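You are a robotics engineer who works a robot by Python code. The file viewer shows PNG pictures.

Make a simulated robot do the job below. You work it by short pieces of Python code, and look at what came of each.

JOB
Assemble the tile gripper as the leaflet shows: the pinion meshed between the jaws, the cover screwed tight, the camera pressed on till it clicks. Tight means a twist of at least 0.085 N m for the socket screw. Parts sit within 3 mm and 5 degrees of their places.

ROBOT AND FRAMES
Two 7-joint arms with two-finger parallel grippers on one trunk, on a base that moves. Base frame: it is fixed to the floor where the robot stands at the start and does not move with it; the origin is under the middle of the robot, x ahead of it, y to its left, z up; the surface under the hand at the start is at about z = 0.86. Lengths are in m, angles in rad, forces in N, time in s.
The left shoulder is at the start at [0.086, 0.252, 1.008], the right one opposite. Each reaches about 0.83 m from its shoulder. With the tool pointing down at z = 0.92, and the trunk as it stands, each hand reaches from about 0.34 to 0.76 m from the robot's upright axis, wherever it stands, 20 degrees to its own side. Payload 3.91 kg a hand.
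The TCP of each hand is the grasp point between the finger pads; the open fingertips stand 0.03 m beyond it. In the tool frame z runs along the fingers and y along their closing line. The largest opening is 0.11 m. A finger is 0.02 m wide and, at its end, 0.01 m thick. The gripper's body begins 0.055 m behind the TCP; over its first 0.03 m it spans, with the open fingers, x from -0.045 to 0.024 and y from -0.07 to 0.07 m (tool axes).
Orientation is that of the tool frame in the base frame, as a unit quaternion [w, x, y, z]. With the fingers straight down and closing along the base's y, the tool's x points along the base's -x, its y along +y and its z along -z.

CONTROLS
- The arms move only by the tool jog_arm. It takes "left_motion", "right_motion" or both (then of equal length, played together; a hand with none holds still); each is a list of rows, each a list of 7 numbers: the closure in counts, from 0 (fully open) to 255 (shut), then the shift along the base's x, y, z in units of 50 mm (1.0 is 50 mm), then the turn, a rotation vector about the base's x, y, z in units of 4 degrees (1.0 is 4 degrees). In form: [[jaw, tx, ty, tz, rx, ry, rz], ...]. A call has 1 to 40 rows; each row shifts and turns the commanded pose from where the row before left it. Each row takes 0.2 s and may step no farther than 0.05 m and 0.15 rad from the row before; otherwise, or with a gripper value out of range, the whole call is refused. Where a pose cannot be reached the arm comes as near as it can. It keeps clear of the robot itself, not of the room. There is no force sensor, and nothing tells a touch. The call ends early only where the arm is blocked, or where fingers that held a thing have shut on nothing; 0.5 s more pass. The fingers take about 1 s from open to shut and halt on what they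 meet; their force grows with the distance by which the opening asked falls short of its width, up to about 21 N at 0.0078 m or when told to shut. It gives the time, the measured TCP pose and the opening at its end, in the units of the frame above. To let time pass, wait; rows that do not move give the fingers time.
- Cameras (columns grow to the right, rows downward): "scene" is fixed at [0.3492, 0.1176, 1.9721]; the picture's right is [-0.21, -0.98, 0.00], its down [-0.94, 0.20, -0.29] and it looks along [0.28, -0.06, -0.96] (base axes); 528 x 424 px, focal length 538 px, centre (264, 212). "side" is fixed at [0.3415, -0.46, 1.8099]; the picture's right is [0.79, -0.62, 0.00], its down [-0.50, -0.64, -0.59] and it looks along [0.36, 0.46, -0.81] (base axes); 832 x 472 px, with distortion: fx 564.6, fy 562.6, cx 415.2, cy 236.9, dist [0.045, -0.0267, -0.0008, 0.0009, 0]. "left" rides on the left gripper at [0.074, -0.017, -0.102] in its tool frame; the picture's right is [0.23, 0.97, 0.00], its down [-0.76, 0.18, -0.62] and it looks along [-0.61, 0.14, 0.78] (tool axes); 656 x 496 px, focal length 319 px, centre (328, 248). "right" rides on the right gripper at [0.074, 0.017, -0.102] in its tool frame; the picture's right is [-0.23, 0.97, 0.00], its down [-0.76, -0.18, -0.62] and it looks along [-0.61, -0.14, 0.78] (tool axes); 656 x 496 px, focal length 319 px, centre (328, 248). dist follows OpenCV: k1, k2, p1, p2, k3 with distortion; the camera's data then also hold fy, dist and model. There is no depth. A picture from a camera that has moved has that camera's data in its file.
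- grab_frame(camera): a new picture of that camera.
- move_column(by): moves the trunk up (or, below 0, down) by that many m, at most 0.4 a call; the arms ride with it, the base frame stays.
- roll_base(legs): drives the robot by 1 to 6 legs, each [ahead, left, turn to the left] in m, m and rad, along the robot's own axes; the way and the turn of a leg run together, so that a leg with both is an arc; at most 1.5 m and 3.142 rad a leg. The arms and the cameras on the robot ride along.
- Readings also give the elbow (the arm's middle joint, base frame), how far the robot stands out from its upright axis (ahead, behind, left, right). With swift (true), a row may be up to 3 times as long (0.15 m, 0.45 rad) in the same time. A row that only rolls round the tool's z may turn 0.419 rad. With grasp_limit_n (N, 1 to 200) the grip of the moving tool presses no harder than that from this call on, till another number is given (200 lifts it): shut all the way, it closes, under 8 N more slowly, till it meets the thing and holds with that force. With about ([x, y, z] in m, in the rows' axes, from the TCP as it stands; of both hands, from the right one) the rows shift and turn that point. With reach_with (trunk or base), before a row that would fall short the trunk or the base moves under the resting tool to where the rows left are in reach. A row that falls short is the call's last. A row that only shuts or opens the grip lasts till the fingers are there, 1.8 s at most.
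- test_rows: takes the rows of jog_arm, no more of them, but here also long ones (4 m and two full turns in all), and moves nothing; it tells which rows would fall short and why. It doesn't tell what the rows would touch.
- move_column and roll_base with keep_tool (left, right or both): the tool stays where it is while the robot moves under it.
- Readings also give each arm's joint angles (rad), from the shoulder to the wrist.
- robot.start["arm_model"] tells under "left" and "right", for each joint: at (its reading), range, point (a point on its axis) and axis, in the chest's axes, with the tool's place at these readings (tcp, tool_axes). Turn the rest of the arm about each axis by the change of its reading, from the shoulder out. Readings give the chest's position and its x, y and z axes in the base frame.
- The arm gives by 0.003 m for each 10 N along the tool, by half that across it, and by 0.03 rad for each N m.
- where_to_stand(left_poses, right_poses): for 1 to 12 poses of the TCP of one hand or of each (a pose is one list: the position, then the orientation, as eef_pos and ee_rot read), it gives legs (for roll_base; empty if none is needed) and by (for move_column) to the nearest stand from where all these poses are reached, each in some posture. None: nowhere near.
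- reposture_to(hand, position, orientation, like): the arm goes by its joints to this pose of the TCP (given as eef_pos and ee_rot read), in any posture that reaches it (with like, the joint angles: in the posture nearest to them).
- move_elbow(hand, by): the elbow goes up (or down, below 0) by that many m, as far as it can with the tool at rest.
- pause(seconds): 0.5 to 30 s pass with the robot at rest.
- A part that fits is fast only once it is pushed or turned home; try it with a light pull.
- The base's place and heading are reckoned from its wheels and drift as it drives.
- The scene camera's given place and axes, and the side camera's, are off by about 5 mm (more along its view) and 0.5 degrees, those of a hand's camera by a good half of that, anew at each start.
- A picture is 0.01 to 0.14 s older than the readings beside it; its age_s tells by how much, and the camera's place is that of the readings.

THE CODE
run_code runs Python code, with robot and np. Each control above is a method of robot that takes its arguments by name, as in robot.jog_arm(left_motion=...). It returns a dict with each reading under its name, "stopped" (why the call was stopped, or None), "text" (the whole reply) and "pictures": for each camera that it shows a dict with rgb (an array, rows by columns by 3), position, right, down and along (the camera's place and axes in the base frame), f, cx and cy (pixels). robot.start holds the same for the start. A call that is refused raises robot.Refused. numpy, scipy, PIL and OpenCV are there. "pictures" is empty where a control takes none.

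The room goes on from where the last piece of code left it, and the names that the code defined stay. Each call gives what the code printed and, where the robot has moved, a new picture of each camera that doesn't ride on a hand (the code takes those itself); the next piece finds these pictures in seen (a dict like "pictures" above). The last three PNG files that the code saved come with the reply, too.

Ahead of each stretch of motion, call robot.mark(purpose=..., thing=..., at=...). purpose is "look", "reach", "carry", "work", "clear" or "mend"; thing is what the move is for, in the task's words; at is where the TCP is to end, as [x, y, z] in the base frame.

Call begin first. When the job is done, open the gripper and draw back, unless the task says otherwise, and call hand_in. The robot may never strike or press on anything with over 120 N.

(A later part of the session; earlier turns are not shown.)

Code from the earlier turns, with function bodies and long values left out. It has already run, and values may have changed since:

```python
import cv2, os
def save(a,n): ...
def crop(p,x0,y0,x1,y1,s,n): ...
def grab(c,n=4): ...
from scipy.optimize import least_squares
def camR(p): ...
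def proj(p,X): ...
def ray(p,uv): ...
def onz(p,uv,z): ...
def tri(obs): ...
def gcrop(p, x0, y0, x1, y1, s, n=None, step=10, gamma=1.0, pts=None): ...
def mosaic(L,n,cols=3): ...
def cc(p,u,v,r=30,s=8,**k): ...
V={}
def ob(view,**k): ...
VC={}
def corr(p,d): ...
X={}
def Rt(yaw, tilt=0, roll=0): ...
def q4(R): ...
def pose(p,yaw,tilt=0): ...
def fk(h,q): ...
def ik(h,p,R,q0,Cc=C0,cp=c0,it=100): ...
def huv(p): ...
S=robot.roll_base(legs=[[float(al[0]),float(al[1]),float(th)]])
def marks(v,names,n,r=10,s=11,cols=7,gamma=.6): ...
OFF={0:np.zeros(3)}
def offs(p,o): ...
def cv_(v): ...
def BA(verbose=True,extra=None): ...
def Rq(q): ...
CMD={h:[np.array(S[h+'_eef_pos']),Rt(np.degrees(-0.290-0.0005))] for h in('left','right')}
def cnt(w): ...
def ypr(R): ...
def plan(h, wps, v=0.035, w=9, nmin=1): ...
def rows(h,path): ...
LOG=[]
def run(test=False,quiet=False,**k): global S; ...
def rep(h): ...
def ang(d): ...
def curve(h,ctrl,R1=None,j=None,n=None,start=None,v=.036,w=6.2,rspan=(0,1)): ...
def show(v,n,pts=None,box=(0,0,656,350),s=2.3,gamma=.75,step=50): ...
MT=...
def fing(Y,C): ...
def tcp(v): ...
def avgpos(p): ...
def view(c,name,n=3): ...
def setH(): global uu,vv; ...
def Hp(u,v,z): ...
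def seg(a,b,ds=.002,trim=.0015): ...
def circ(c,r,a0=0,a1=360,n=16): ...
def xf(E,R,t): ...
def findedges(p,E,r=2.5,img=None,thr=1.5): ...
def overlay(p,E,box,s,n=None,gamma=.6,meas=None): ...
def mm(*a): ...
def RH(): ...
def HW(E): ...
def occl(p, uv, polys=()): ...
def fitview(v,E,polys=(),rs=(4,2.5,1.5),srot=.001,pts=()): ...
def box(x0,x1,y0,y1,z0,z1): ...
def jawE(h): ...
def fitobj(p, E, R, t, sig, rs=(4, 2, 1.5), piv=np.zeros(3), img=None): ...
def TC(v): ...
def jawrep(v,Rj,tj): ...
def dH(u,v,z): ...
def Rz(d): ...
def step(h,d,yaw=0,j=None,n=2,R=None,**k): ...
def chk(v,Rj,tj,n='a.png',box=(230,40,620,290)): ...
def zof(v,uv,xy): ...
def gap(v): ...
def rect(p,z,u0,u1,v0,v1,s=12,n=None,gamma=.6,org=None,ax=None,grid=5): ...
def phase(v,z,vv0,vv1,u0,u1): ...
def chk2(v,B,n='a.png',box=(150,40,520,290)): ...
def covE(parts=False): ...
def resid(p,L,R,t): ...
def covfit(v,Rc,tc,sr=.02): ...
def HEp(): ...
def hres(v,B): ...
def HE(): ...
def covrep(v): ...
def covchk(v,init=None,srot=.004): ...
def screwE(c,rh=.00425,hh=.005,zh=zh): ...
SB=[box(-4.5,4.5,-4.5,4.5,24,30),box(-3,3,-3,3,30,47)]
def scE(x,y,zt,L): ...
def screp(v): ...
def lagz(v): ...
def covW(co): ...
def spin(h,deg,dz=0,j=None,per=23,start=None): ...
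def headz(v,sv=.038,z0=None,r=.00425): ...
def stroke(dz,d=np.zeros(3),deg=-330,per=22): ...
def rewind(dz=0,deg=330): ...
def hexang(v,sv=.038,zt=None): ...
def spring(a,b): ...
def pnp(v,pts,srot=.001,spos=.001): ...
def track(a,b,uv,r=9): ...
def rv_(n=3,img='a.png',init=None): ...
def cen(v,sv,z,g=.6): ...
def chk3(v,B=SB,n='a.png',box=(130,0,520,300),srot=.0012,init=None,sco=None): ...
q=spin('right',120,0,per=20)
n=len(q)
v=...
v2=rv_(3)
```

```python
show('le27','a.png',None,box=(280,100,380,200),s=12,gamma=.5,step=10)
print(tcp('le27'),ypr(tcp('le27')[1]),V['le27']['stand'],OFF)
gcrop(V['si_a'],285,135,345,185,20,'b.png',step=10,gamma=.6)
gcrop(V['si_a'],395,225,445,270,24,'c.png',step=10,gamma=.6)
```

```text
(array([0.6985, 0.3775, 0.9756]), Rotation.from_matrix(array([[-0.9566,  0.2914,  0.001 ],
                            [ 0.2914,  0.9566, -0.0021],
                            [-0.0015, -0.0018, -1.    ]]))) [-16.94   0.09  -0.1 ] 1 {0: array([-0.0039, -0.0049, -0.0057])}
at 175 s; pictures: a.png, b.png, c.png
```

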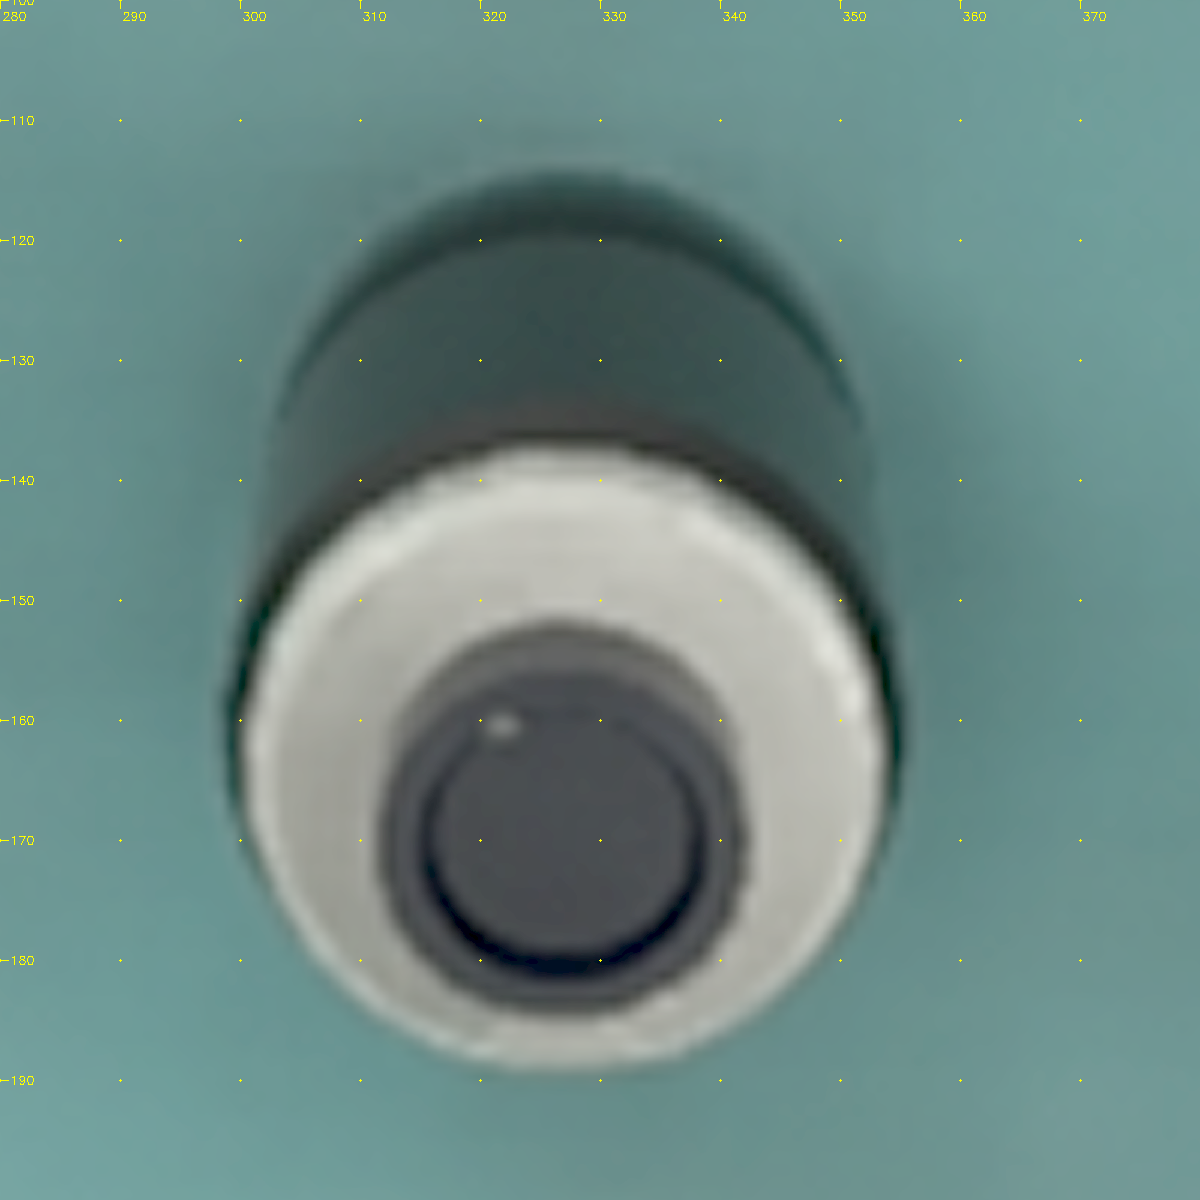

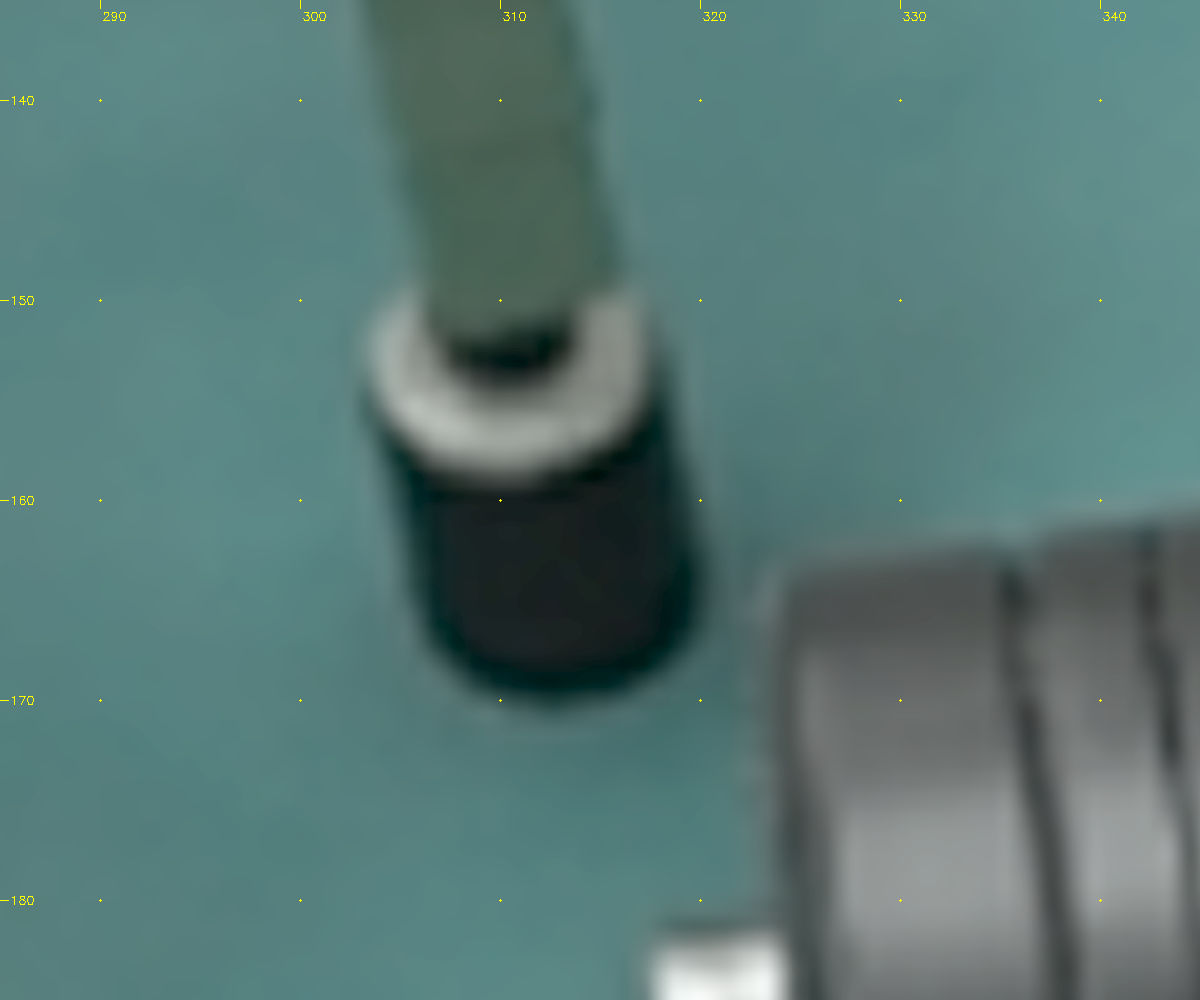

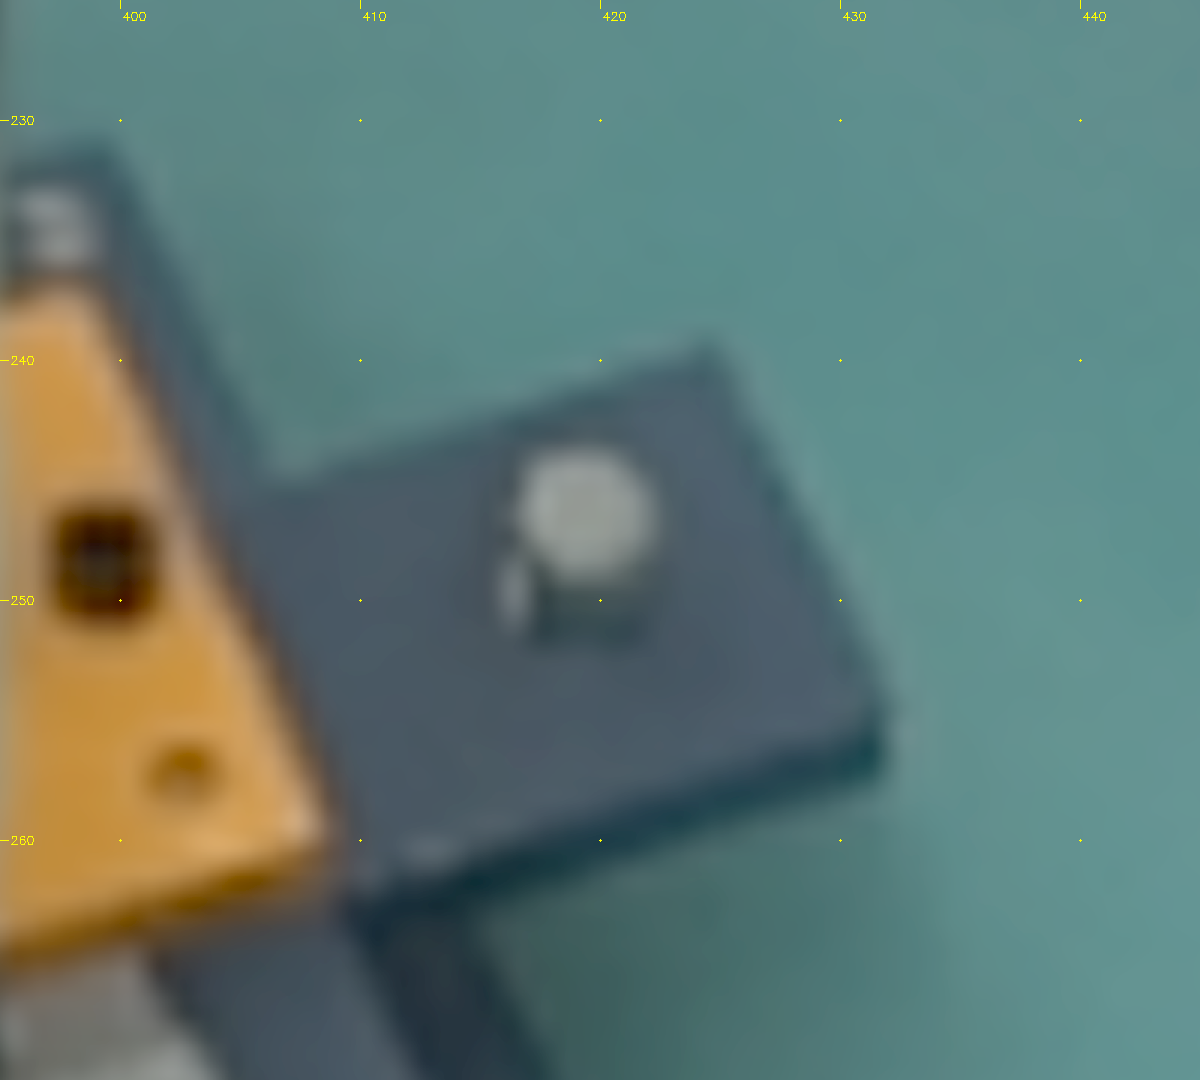

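```python
def camE(c,cam,P,parts='bsrl'):
    # tool frame (z down). c: bottom centre; P: rb,hb,rr,hr,rl,hl
    rb,hb,rr,hr,rl,hl=P
    d=cam['position'][:2]-c[:2];a=np.degrees(np.arctan2(d[1],d[0]));b=np.degrees(np.arccos(rb/np.linalg.norm(d)))
    E=[]
    if 'b' in parts: E.append(circ(c,rb,a-b+8,a+b-8,20))
    if 's' in parts:
        for s in(-1,1):
            q=c+rb*np.array([np.cos(np.radians(a+s*b)),np.sin(np.radians(a+s*b)),0]);E.append(np.c_[np.array([q-[0,0,h] for h in np.linspace(.002,hb-.002,10)]),np.tile([0,0,1.],(10,1))])
    if 'r' in parts: E.append(circ(c-[0,0,hr],rr,a+75,a+285,24))
    if 'l' in parts: E.append(circ(c-[0,0,hl],rl,a+85,a+275,20))
    return np.vstack(E)
cam=TC('le27');x=np.array([0,0,.016,.015,.038,.008,.046])
def mk(x): return camE(np.array([x[0],x[1],.1157]),cam,[x[2],.036,x[3],x[4],x[5],x[6]])
for r in(5,3,2,1.5):
    m,nn,ok,g=findedges(cam,mk(x),r)
    s=least_squares(lambda x:((proj(cam,mk(x)[ok,:3])-m[ok])*nn[ok]).sum(1),x,x_scale=1e-3,loss='soft_l1',f_scale=.5);x=s.x
    print(np.round(x*1e3,2),np.median(np.abs(s.fun)))
overlay(cam,mk(x),(280,100,380,200),12,'a.png',meas=m[ok])
xc0=x.copy()
```

```text
[-1.29  1.25 16.24 15.29 35.69  8.57 47.27] 0.5673372217950399
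[-1.37  1.34 16.35 15.41 35.67  8.78 48.97] 0.2667884922722259
[-1.59  1.39 16.55 15.42 35.24  8.84 48.41] 0.24211391879139593
[-1.71  1.44 16.66 15.35 35.43  8.86 48.09] 0.1287493487059012
at 175 s; pictures: a.png
```

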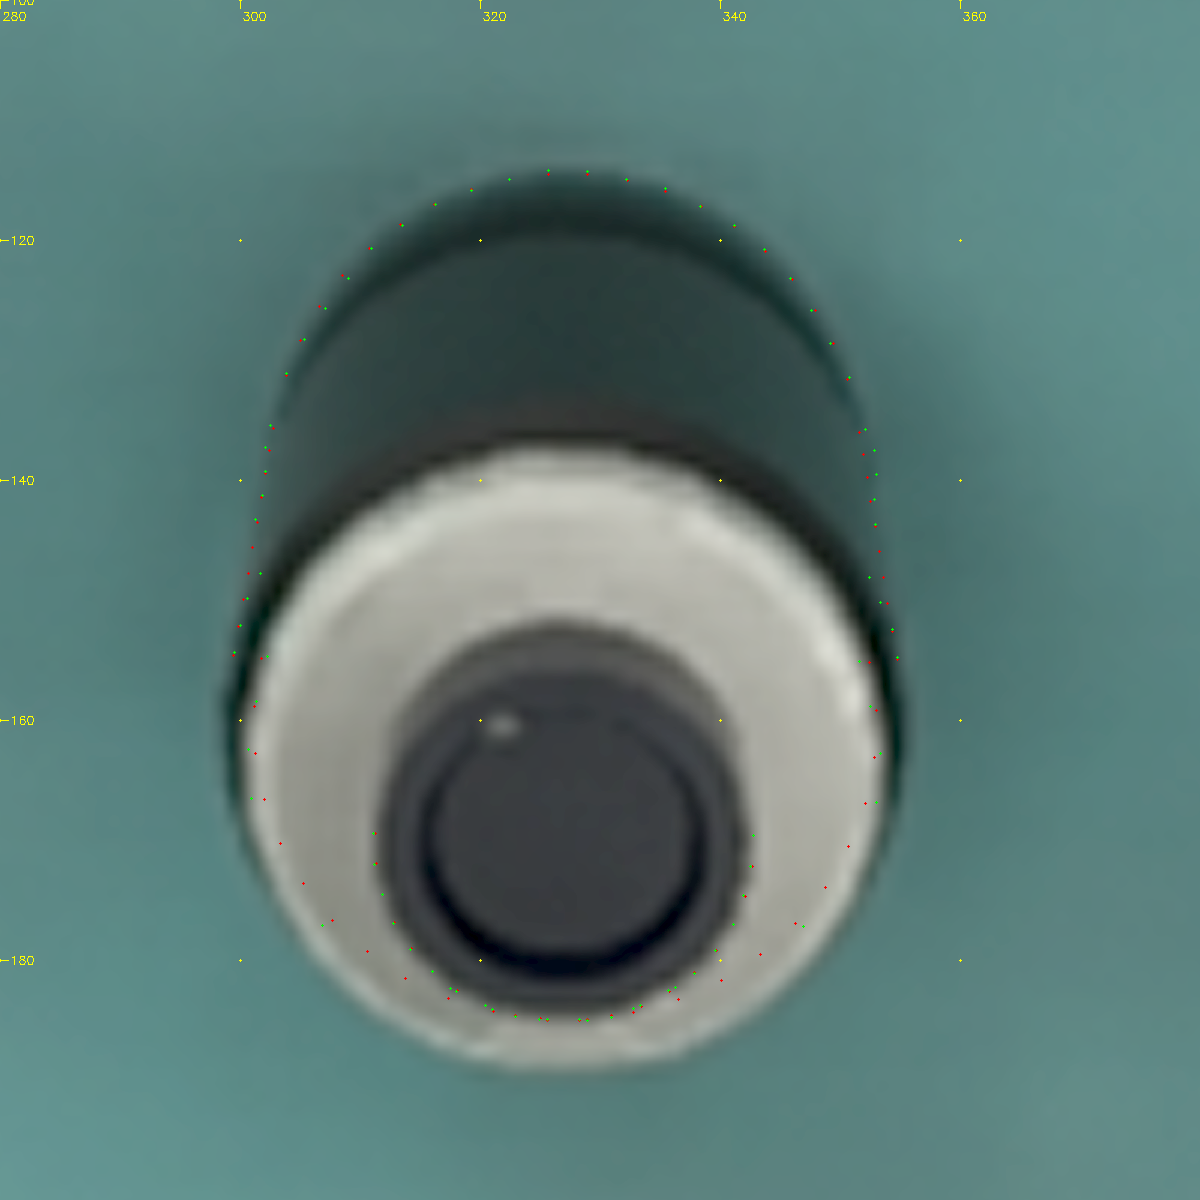

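```python
x=np.array([-.0018,.0014,.0168,.0155,.041,.0088,.048])
def mk(x): return camE(np.array([x[0],x[1],.1157]),cam,[x[2],.040,x[3],x[4],x[5],x[6]])
for r in(2.5,2,1.5):
    m,nn,ok,g=findedges(cam,mk(x),r)
    s=least_squares(lambda x:((proj(cam,mk(x)[ok,:3])-m[ok])*nn[ok]).sum(1),x,x_scale=1e-3,loss='soft_l1',f_scale=.5);x=s.x
    print(np.round(x*1e3,2),np.median(np.abs(s.fun)))
overlay(cam,mk(x),(280,100,380,200),12,'a.png',meas=m[ok])
xc0=x.copy()
# left readings since it came to rest
L=np.array([l[3]['left_eef_pos'] for l in LOG[-25:]]);print(L.mean(0),L.std(0));print(L[-8:])
print(SB)
```

```text
[-1.51  1.37 16.48 15.12 41.58  8.82 48.62] 0.11336348906093593
[-1.57  1.4  16.53 15.14 41.4   8.84 48.44] 0.11625933576674413
[-1.68  1.42 16.63 15.15 41.18  8.85 48.2 ] 0.10335572493155507
[0.6989 0.3778 0.9756] [0.0001 0.0001 0.0001]
[[0.6989 0.3778 0.9756]
 [0.6989 0.3778 0.9756]
 [0.6989 0.3778 0.9757]
 [0.6989 0.3778 0.9756]
 [0.6988 0.3779 0.9758]
 [0.6989 0.3776 0.9756]
 [0.6989 0.3778 0.9756]
 [0.6987 0.3778 0.9757]]
[array([[-0.0045, -0.0045,  0.024 ],
       [-0.0045, -0.0045,  0.03  ],
       [-0.0045,  0.0045,  0.024 ],
       [-0.0045,  0.0045,  0.03  ],
       [ 0.0045, -0.0045,  0.024 ],
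       [ 0.0045, -0.0045,  0.03  ],
       [ 0.0045,  0.0045,  0.024 ],
       [ 0.0045,  0.0045,  0.03  ]]), array([[-0.003, -0.003,  0.03 ],
       [-0.003, -0.003,  0.047],
       [-0.003,  0.003,  0.03 ],
       [-0.003,  0.003,  0.047],
       [ 0.003, -0.003,  0.03 ],
       [ 0.003, -0.003,  0.047],
       [ 0.003,  0.003,  0.03 ],
       [ 0.003,  0.003,  0.047]])]
at 175 s; pictures: a.png
```

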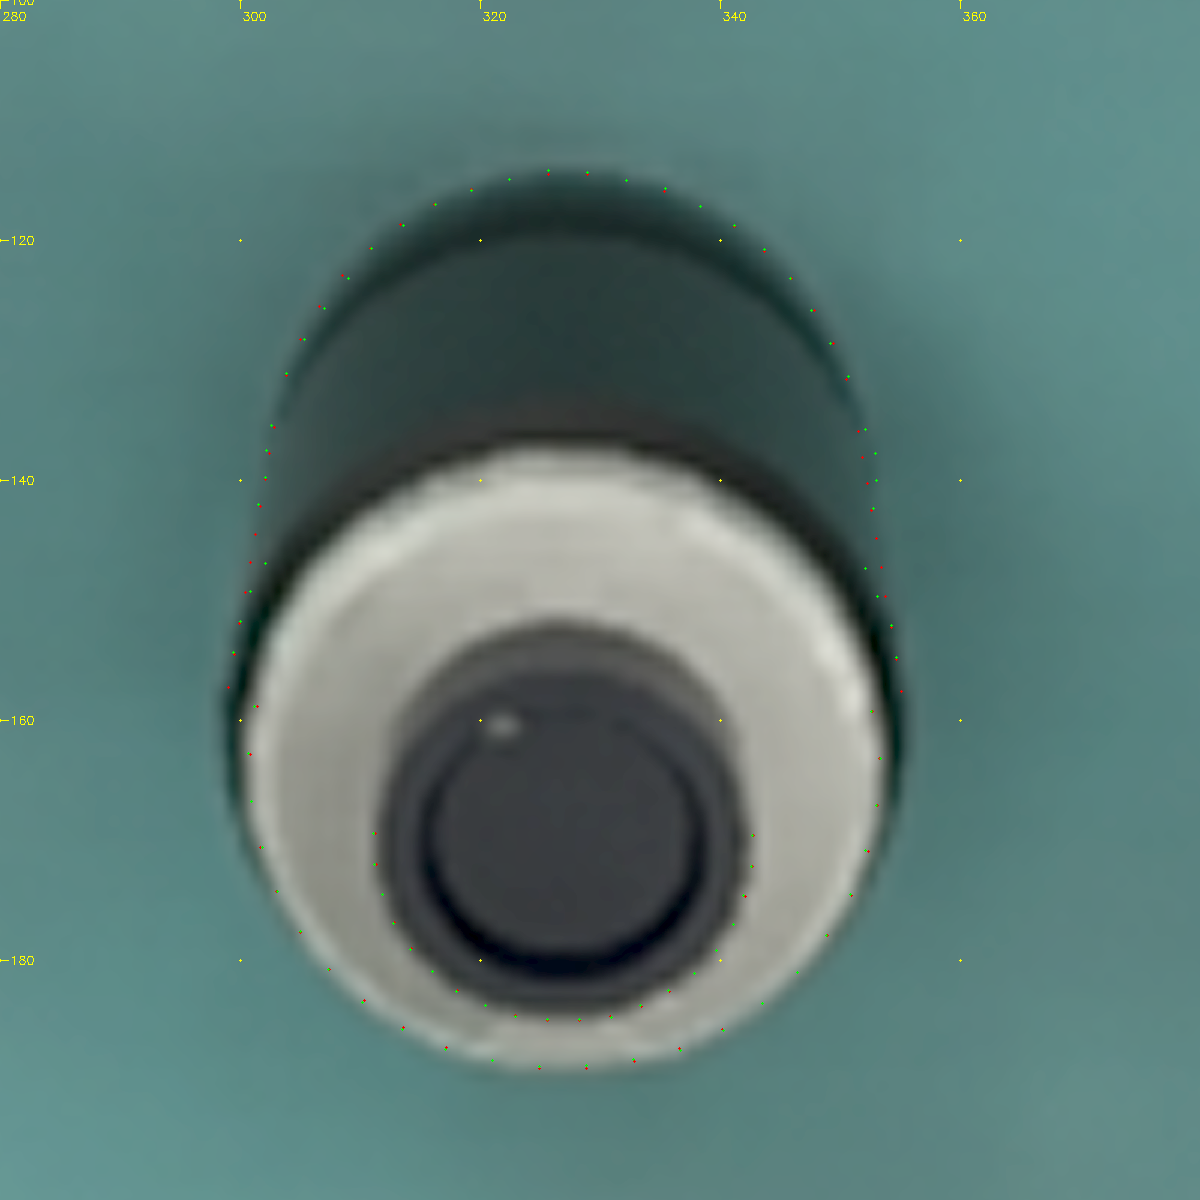

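```python
p0=CMD['right'][0];g=Hp(.19,-.07,1.055)
pr=curve('right',[p0+[0,0,.06],p0+[0,0,.085],Hp(.06,-.05,1.058),g],None,None,n=11)
pr=[(p,R,j if i<3 else cnt(.06)) for i,(p,R,j) in enumerate(pr)]
for p,R,j in pr: print(huv(p),round(j))
run(right=pr,test=True)
```

```text
[-0.0009 -0.039   0.9854] 211
[-0.0001 -0.0392  1.0042] 211
[ 0.0052 -0.0401  1.0269] 211
[ 0.024  -0.0433  1.0451] 116
[ 0.0515 -0.0479  1.0526] 116
[ 0.0806 -0.0527  1.0553] 116
[ 0.1092 -0.0573  1.056 ] 116
[ 0.1357 -0.0615  1.056 ] 116
[ 0.159  -0.0652  1.0557] 116
[ 0.1775 -0.0681  1.0553] 116
[ 0.19  -0.07   1.055] 116
every row is in reach
at 175 s; pictures: scene, side
```

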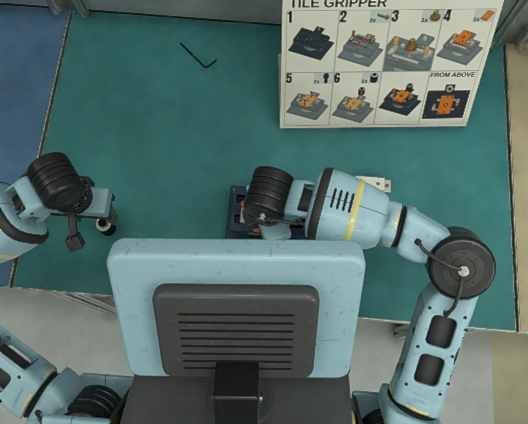

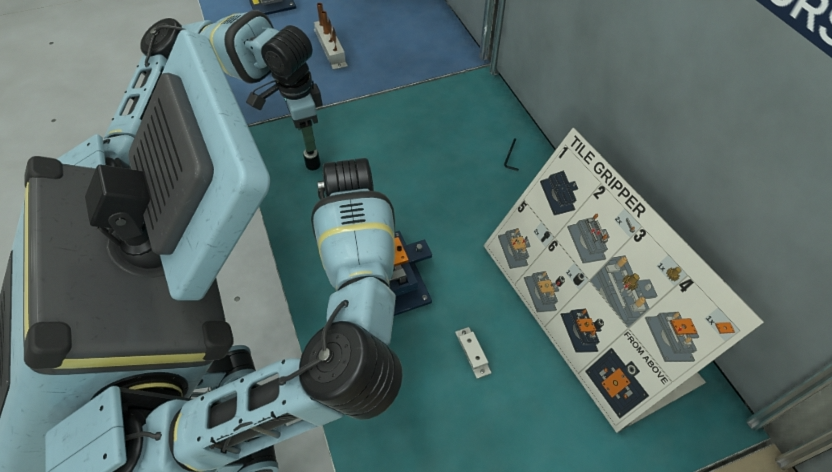

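```python
p0=CMD['right'][0];g=Hp(.20,-.10,1.045)
pr=curve('right',[p0+[0,0,.06],p0+[0,0,.08],Hp(.06,-.055,1.048),g],None,None,n=11)
pr=[(p,R,j if i<3 else cnt(.06)) for i,(p,R,j) in enumerate(pr)]
t=robot.test_rows(right_motion=rows('right',pr))['text'];print(t)
if 'every row is in reach' in t:
    robot.mark(purpose='clear',thing='socket screw',at=g.tolist())
    run(right=pr)
    view('right','ri63',4);view('left','le28',4)
    show('ri63','a.png',[Hp(0,.078,.925)],box=(0,100,500,400),s=3)
    print(S['text'])
```

```text
every row is in reach
right t 177.8 pos [ 0.4907 -0.1261  1.0385] err mm [-0.8 -2.3 -6.5] ypr [96.81 -0.01 -0.16] cmd [96.85 -0.    0.  ] w 0.0598 q [2.765, 0.888, -1.529, 2.049, -1.009, 1.82, 2.402] chest [0.238, 0.1822, 1.0194]
t: 177.8
left_eef_pos: [0.6989, 0.3779, 0.9755]
left_ee_rot: [0.0, 0.146, 0.989, -0.001]
left_gripper_width: 0.0601
left_joint angles: [2.573, 1.094, -1.553, 1.962, 1.878, -1.829, 0.904]
left_elbow: [0.5648, 0.641, 1.0779]
right_eef_pos: [0.4907, -0.1261, 1.0385]
right_ee_rot: [-0.001, 0.748, -0.664, 0.001]
right_gripper_width: 0.0598
right_joint angles: [2.765, 0.888, -1.529, 2.049, -1.009, 1.82, 2.402]
right_elbow: [0.299, -0.3519, 1.1393]
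right joints allow a turn about the tool's z of: [0.524, -5.411]
trunk travel left (down, up): [-0.267, 0.247]
robot x, y, heading: [0.1705, 0.2027, -0.29]
stands out: [0.507, 0.32, 0.602, 0.556]
chest position: [0.238, 0.1822, 1.0194]
chest axes: [[0.7821, -0.2339, -0.5775], [0.2865, 0.9581, 0.0], [0.5533, -0.1655, 0.8164]]
at 178 s; pictures: scene, side, a.png
```

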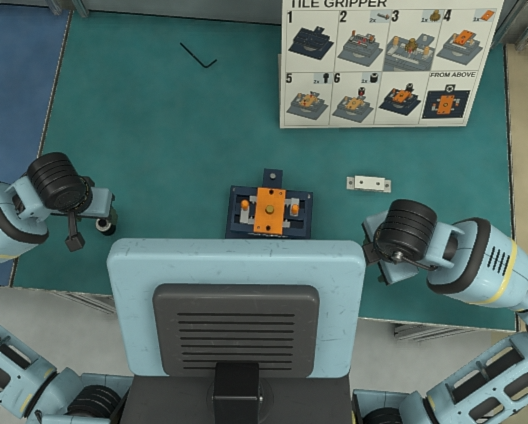

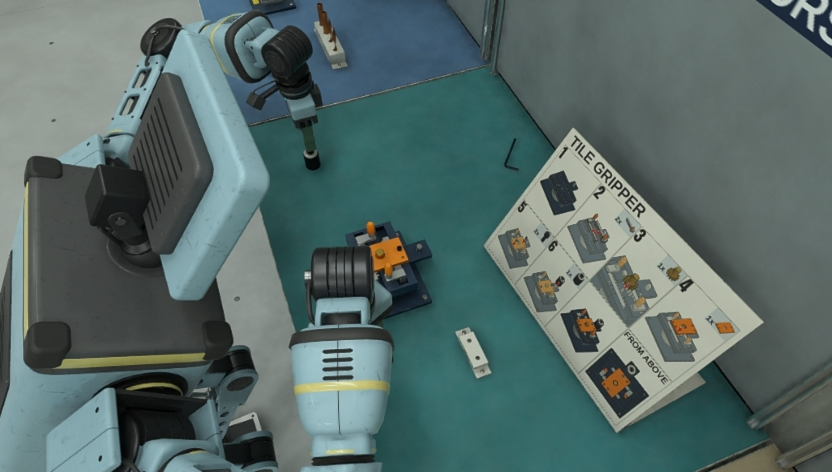

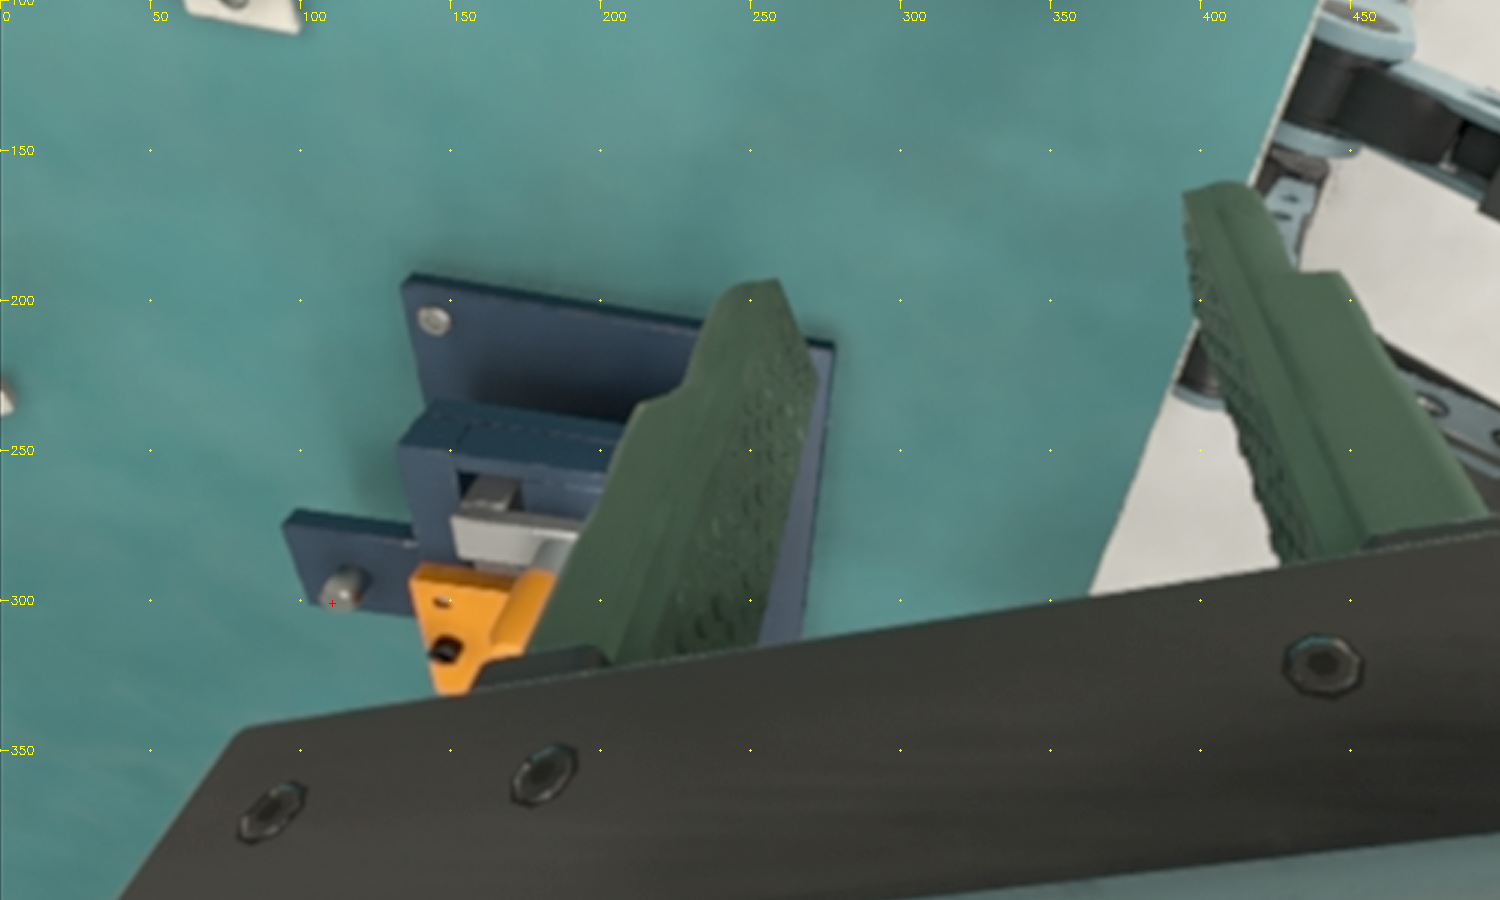

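```python
view('scene','sc_b',6); view('side','si_b',6)
PC=[.0166,.040,.01515,.0412,.00885,.0482]
g=CMD['left'][0]+dH(-1.4,1.1,-70.0)
robot.mark(purpose='reach',thing='camera',at=g.tolist())
run(left=curve('left',[g+[0,0,.03],g],None,cnt(.05),n=5))
view('left','le29',4)
cam=TC('le29')
overlay(cam,camE(np.array([0,0,.0457]),cam,PC),(240,110,440,310),6,'a.png')
```

```text
left t 179.2 pos [0.7015 0.3789 0.9048] err mm [-0.3  0.1 -0.2] ypr [-16.8    0.02  -0.11] cmd [-17.15  -0.     0.  ] w 0.0502 q [2.433, 1.141, -1.593, 2.037, 1.754, -1.702, 0.902] chest [0.238, 0.1822, 1.0194]
at 179 s; pictures: scene, side, a.png
```

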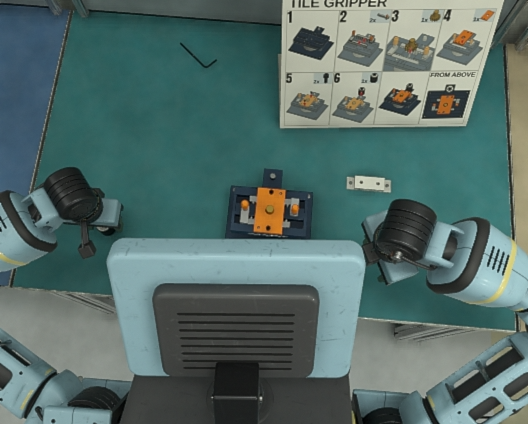

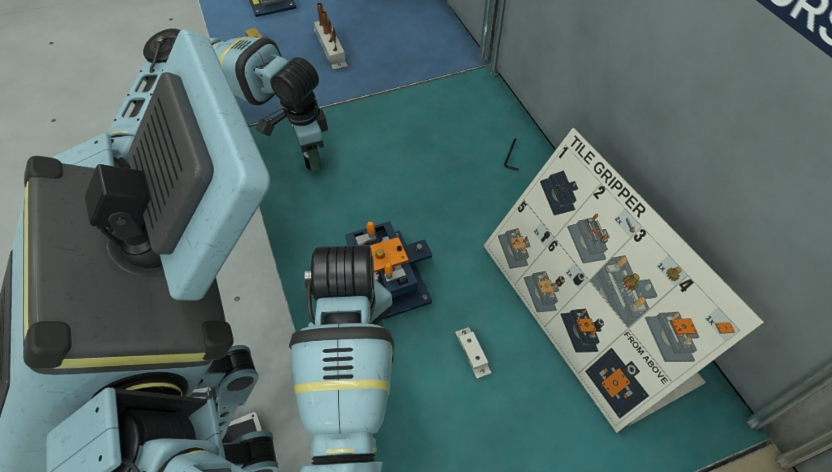

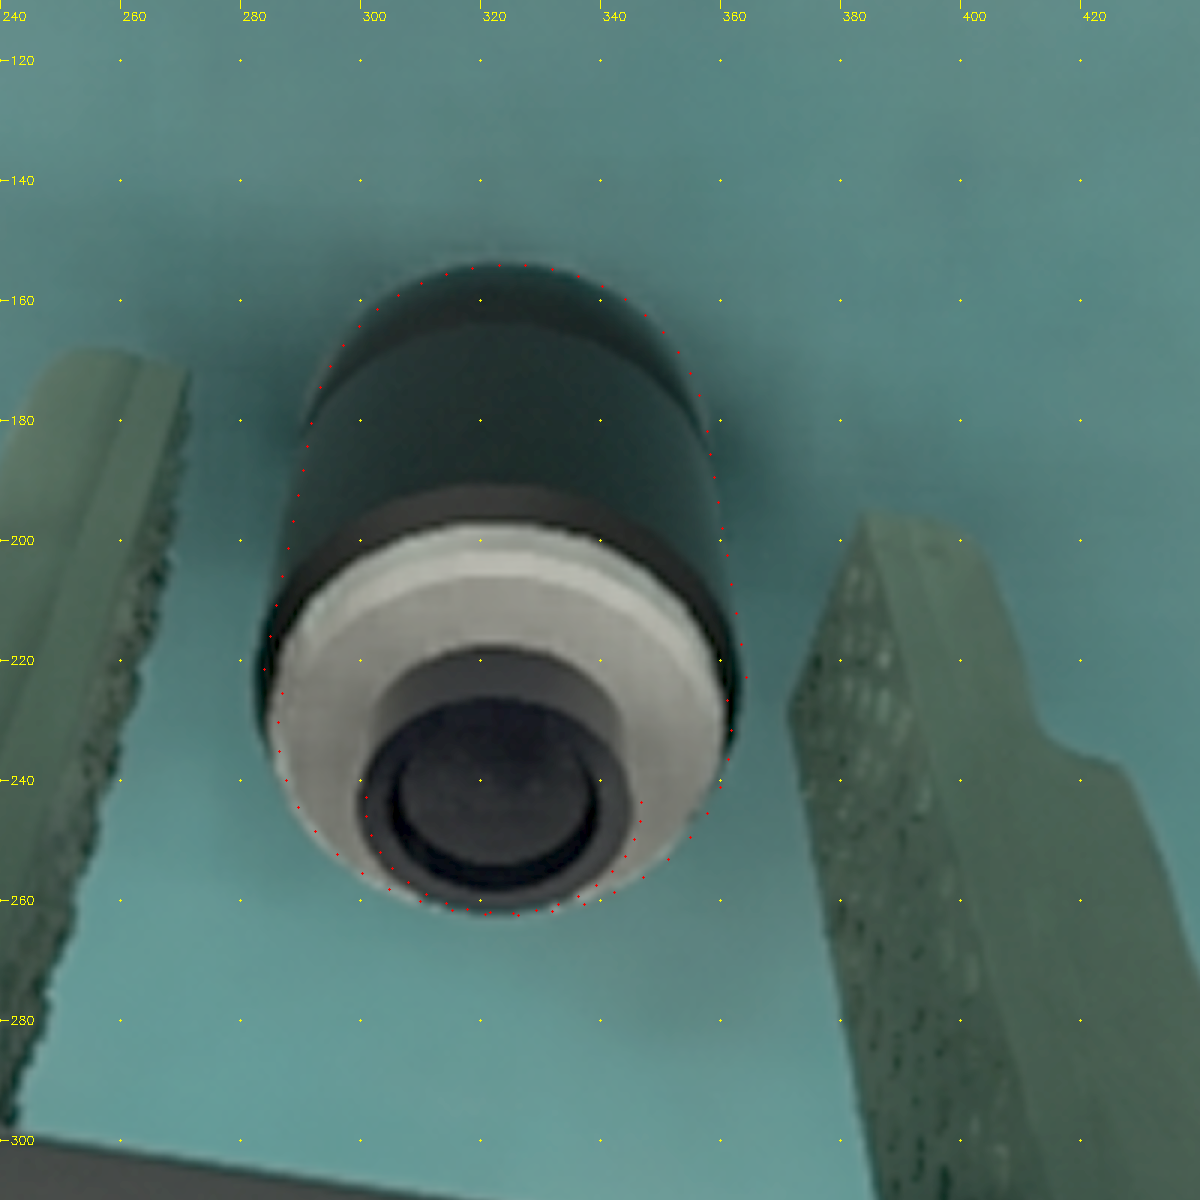

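```python
x=np.array([0,0,.0166,.01515,.0412,.00885,.0482])
def mk(x): return camE(np.array([x[0],x[1],.0457]),cam,[x[2],.038,x[3],x[4],x[5],x[6]])
for r in(2.5,2,1.5):
    m,nn,ok,g=findedges(cam,mk(x),r)
    s=least_squares(lambda x:((proj(cam,mk(x)[ok,:3])-m[ok])*nn[ok]).sum(1),x,x_scale=1e-3,loss='soft_l1',f_scale=.5);x=s.x
print(np.round(x*1e3,2),np.median(np.abs(s.fun)));xc1=x.copy()
run(left=[(CMD['left'][0],CMD['left'][1],255)],grasp_limit_n=200)
view('left','le30',4)
cam=TC('le30');PC=[x[2],.038,x[3],x[4],x[5],x[6]]
overlay(cam,camE(np.array([x[0],x[1],.0457]),cam,PC),(240,110,440,310),6,'a.png')
```

```text
[ 0.15 -0.64 16.49 15.07 41.5   8.89 48.69] 0.20591847431108323
left t 179.7 pos [0.7014 0.379  0.9047] err mm [-0.4  0.2 -0.3] ypr [-16.8    0.02  -0.11] cmd [-17.15  -0.     0.  ] w 0.0326 q [2.433, 1.141, -1.593, 2.039, 1.754, -1.702, 0.902] chest [0.238, 0.1822, 1.0194]
at 180 s; pictures: scene, side, a.png
```

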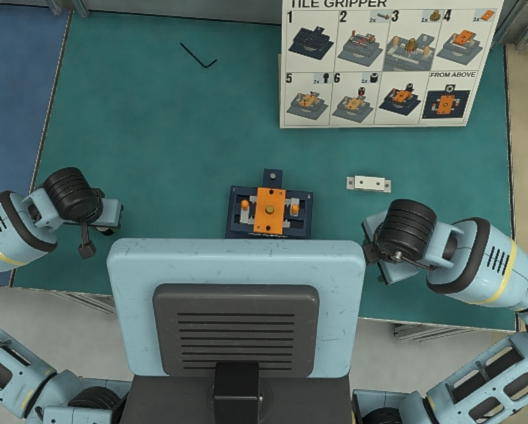

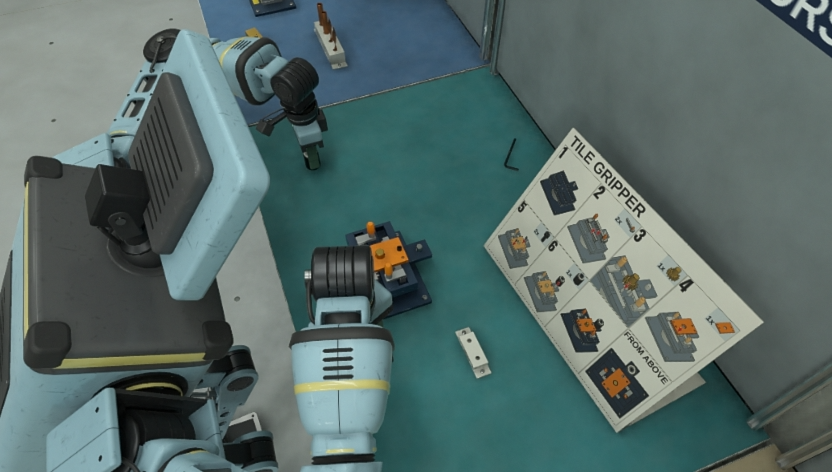

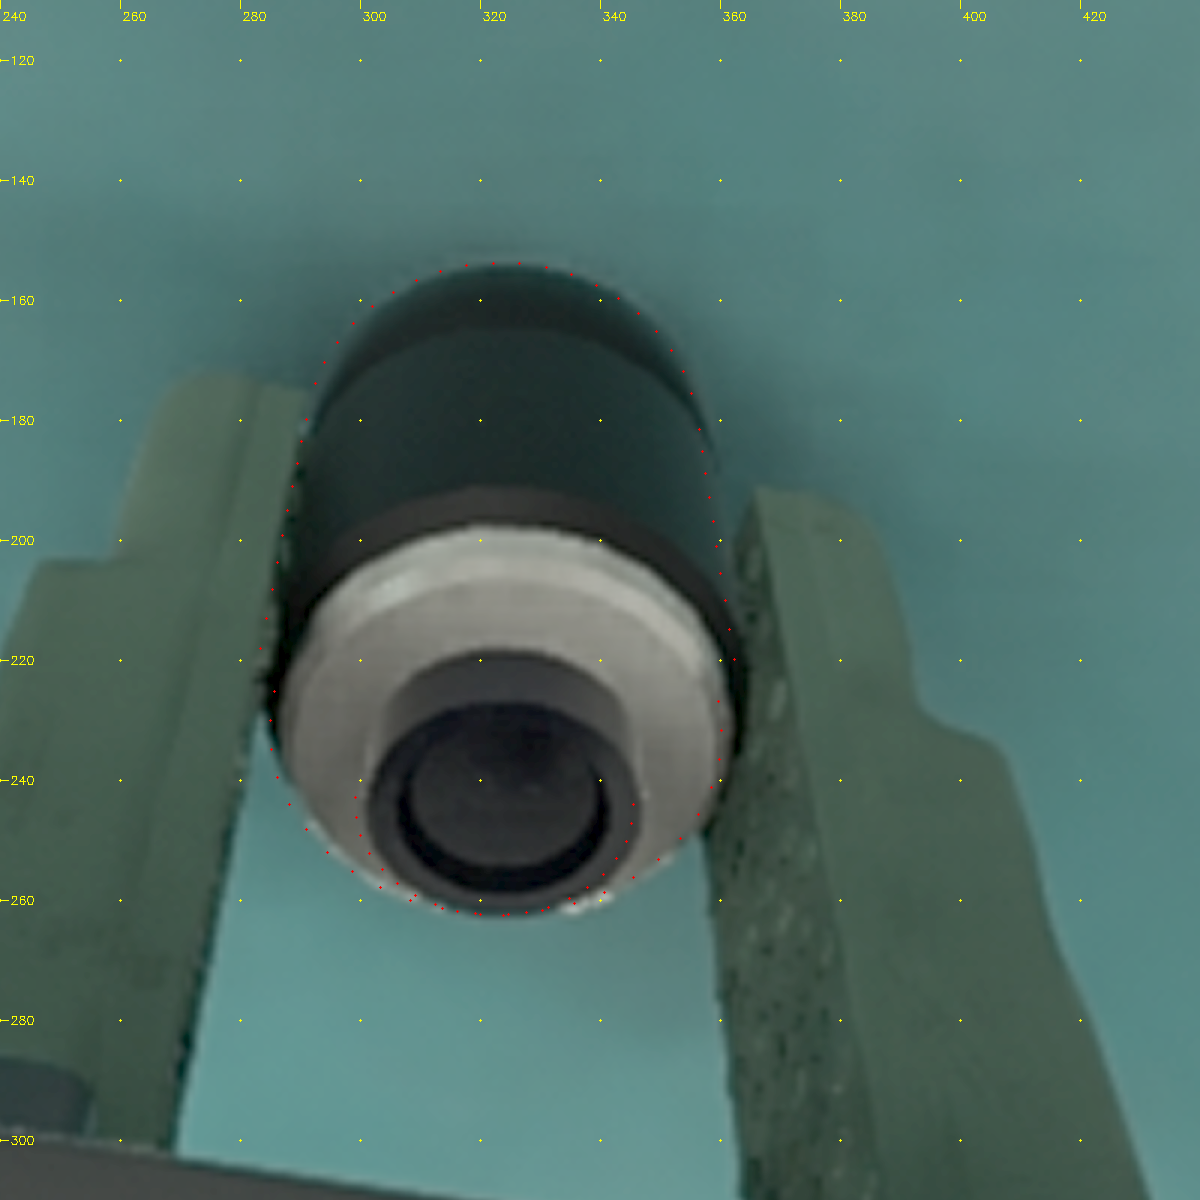

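```python
vs=[]
for v in VC:
    if V[v]['cam'] not in MT: continue
    q=proj(cv_(v),np.array([Hp(0,.078,.925)]))
    if 25<q[0,0]<630 and 25<q[0,1]<400 and not occl(V[v],q)[0]: vs.append((v,q[0]))
print([(v,np.round(q)) for v,q in vs])
tiles=[]
for v,q in vs[::max(1,len(vs)//16)][:16]:
    x0,y0=int(q[0])-25,int(q[1])-27
    E=np.vstack([circ(Hp(0,.078,.925),.005),circ(Hp(0,.078,.913),.006)])
    a=overlay(cv_(v),E,(x0,y0,x0+50,y0+50),7.6);cv2.putText(a,v,(10,370),0,.8,(255,255,255),2);tiles.append(a)
while len(tiles)%4: tiles.append(tiles[0]*0)
save(np.vstack([np.hstack(tiles[i:i+4]) for i in range(0,len(tiles),4)]),'a.png')
```

```text
Traceback (most recent call last):
  File "code97", line 5, in <module>
    if 25<q[0,0]<630 and 25<q[0,1]<400 and not occl(V[v],q)[0]: vs.append((v,q[0]))
                                               ~~~~^^^^^^^^
  File "code27", line 43, in occl
    im=p['rgb'].astype(float)+1;h=p['cam'];m=np.zeros(im.shape[:2],np.uint8);c=corr(MT[h],CAL[h]);w=p['S'][h+'_gripper_width']/2
                                                                                                    ~^^^^^
KeyError: 'S'
at 180 s; pictures: none, as the robot has not moved
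```

```python
vs=[]
for v in VC:
    if V[v]['cam'] not in MT or 'S' not in V[v]: continue
    q=proj(cv_(v),np.array([Hp(0,.078,.925)]))
    if 25<q[0,0]<630 and 27<q[0,1]<400 and not occl(V[v],q)[0]: vs.append((v,q[0]))
print([(v,np.round(q)) for v,q in vs])
tiles=[]
for v,q in vs[::max(1,len(vs)//16)][:16]:
    x0,y0=int(q[0])-25,int(q[1])-27
    E=np.vstack([circ(Hp(0,.078,.925),.005),circ(Hp(0,.078,.913),.006)])
    a=overlay(cv_(v),E,(x0,y0,x0+50,y0+50),7.6);cv2.putText(a,v,(10,370),0,.8,(255,255,255),2);tiles.append(a)
while len(tiles)%4: tiles.append(tiles[0]*0)
save(np.vstack([np.hstack(tiles[i:i+4]) for i in range(0,len(tiles),4)]),'a.png')
```

```text
[('le18', array([305., 248.])), ('le22', array([176., 140.])), ('le23', array([160., 158.])), ('le24', array([155., 159.])), ('le25', array([152., 162.])), ('ri17', array([411., 165.])), ('ri18', array([260., 211.])), ('ri20', array([260., 211.])), ('ri22', array([259., 212.])), ('ri24', array([259., 213.])), ('ri26', array([260., 215.])), ('ri28', array([260., 214.])), ('ri38', array([235., 290.])), ('ri39', array([216., 285.])), ('ri40', array([214., 290.])), ('ri41', array([211., 299.])), ('ri42', array([133., 238.])), ('ri43', array([209., 297.])), ('ri44', array([132., 238.])), ('ri45', array([206., 300.])), ('ri46', array([113., 215.])), ('ri47', array([184., 288.])), ('ri48', array([113., 215.])), ('ri49', array([186., 288.])), ('ri50', array([112., 217.])), ('ri51', array([186., 291.])), ('ri53', array([63., 39.])), ('ri54', array([ 74., 139.])), ('ri55', array([111., 215.])), ('ri56', array([111., 215.])), ('ri60', array([63., 39.])), ('ri61', array([ 74., 139.])), ('ri62', array([ 74., 139.]))]
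at 180 s; pictures: a.png
```

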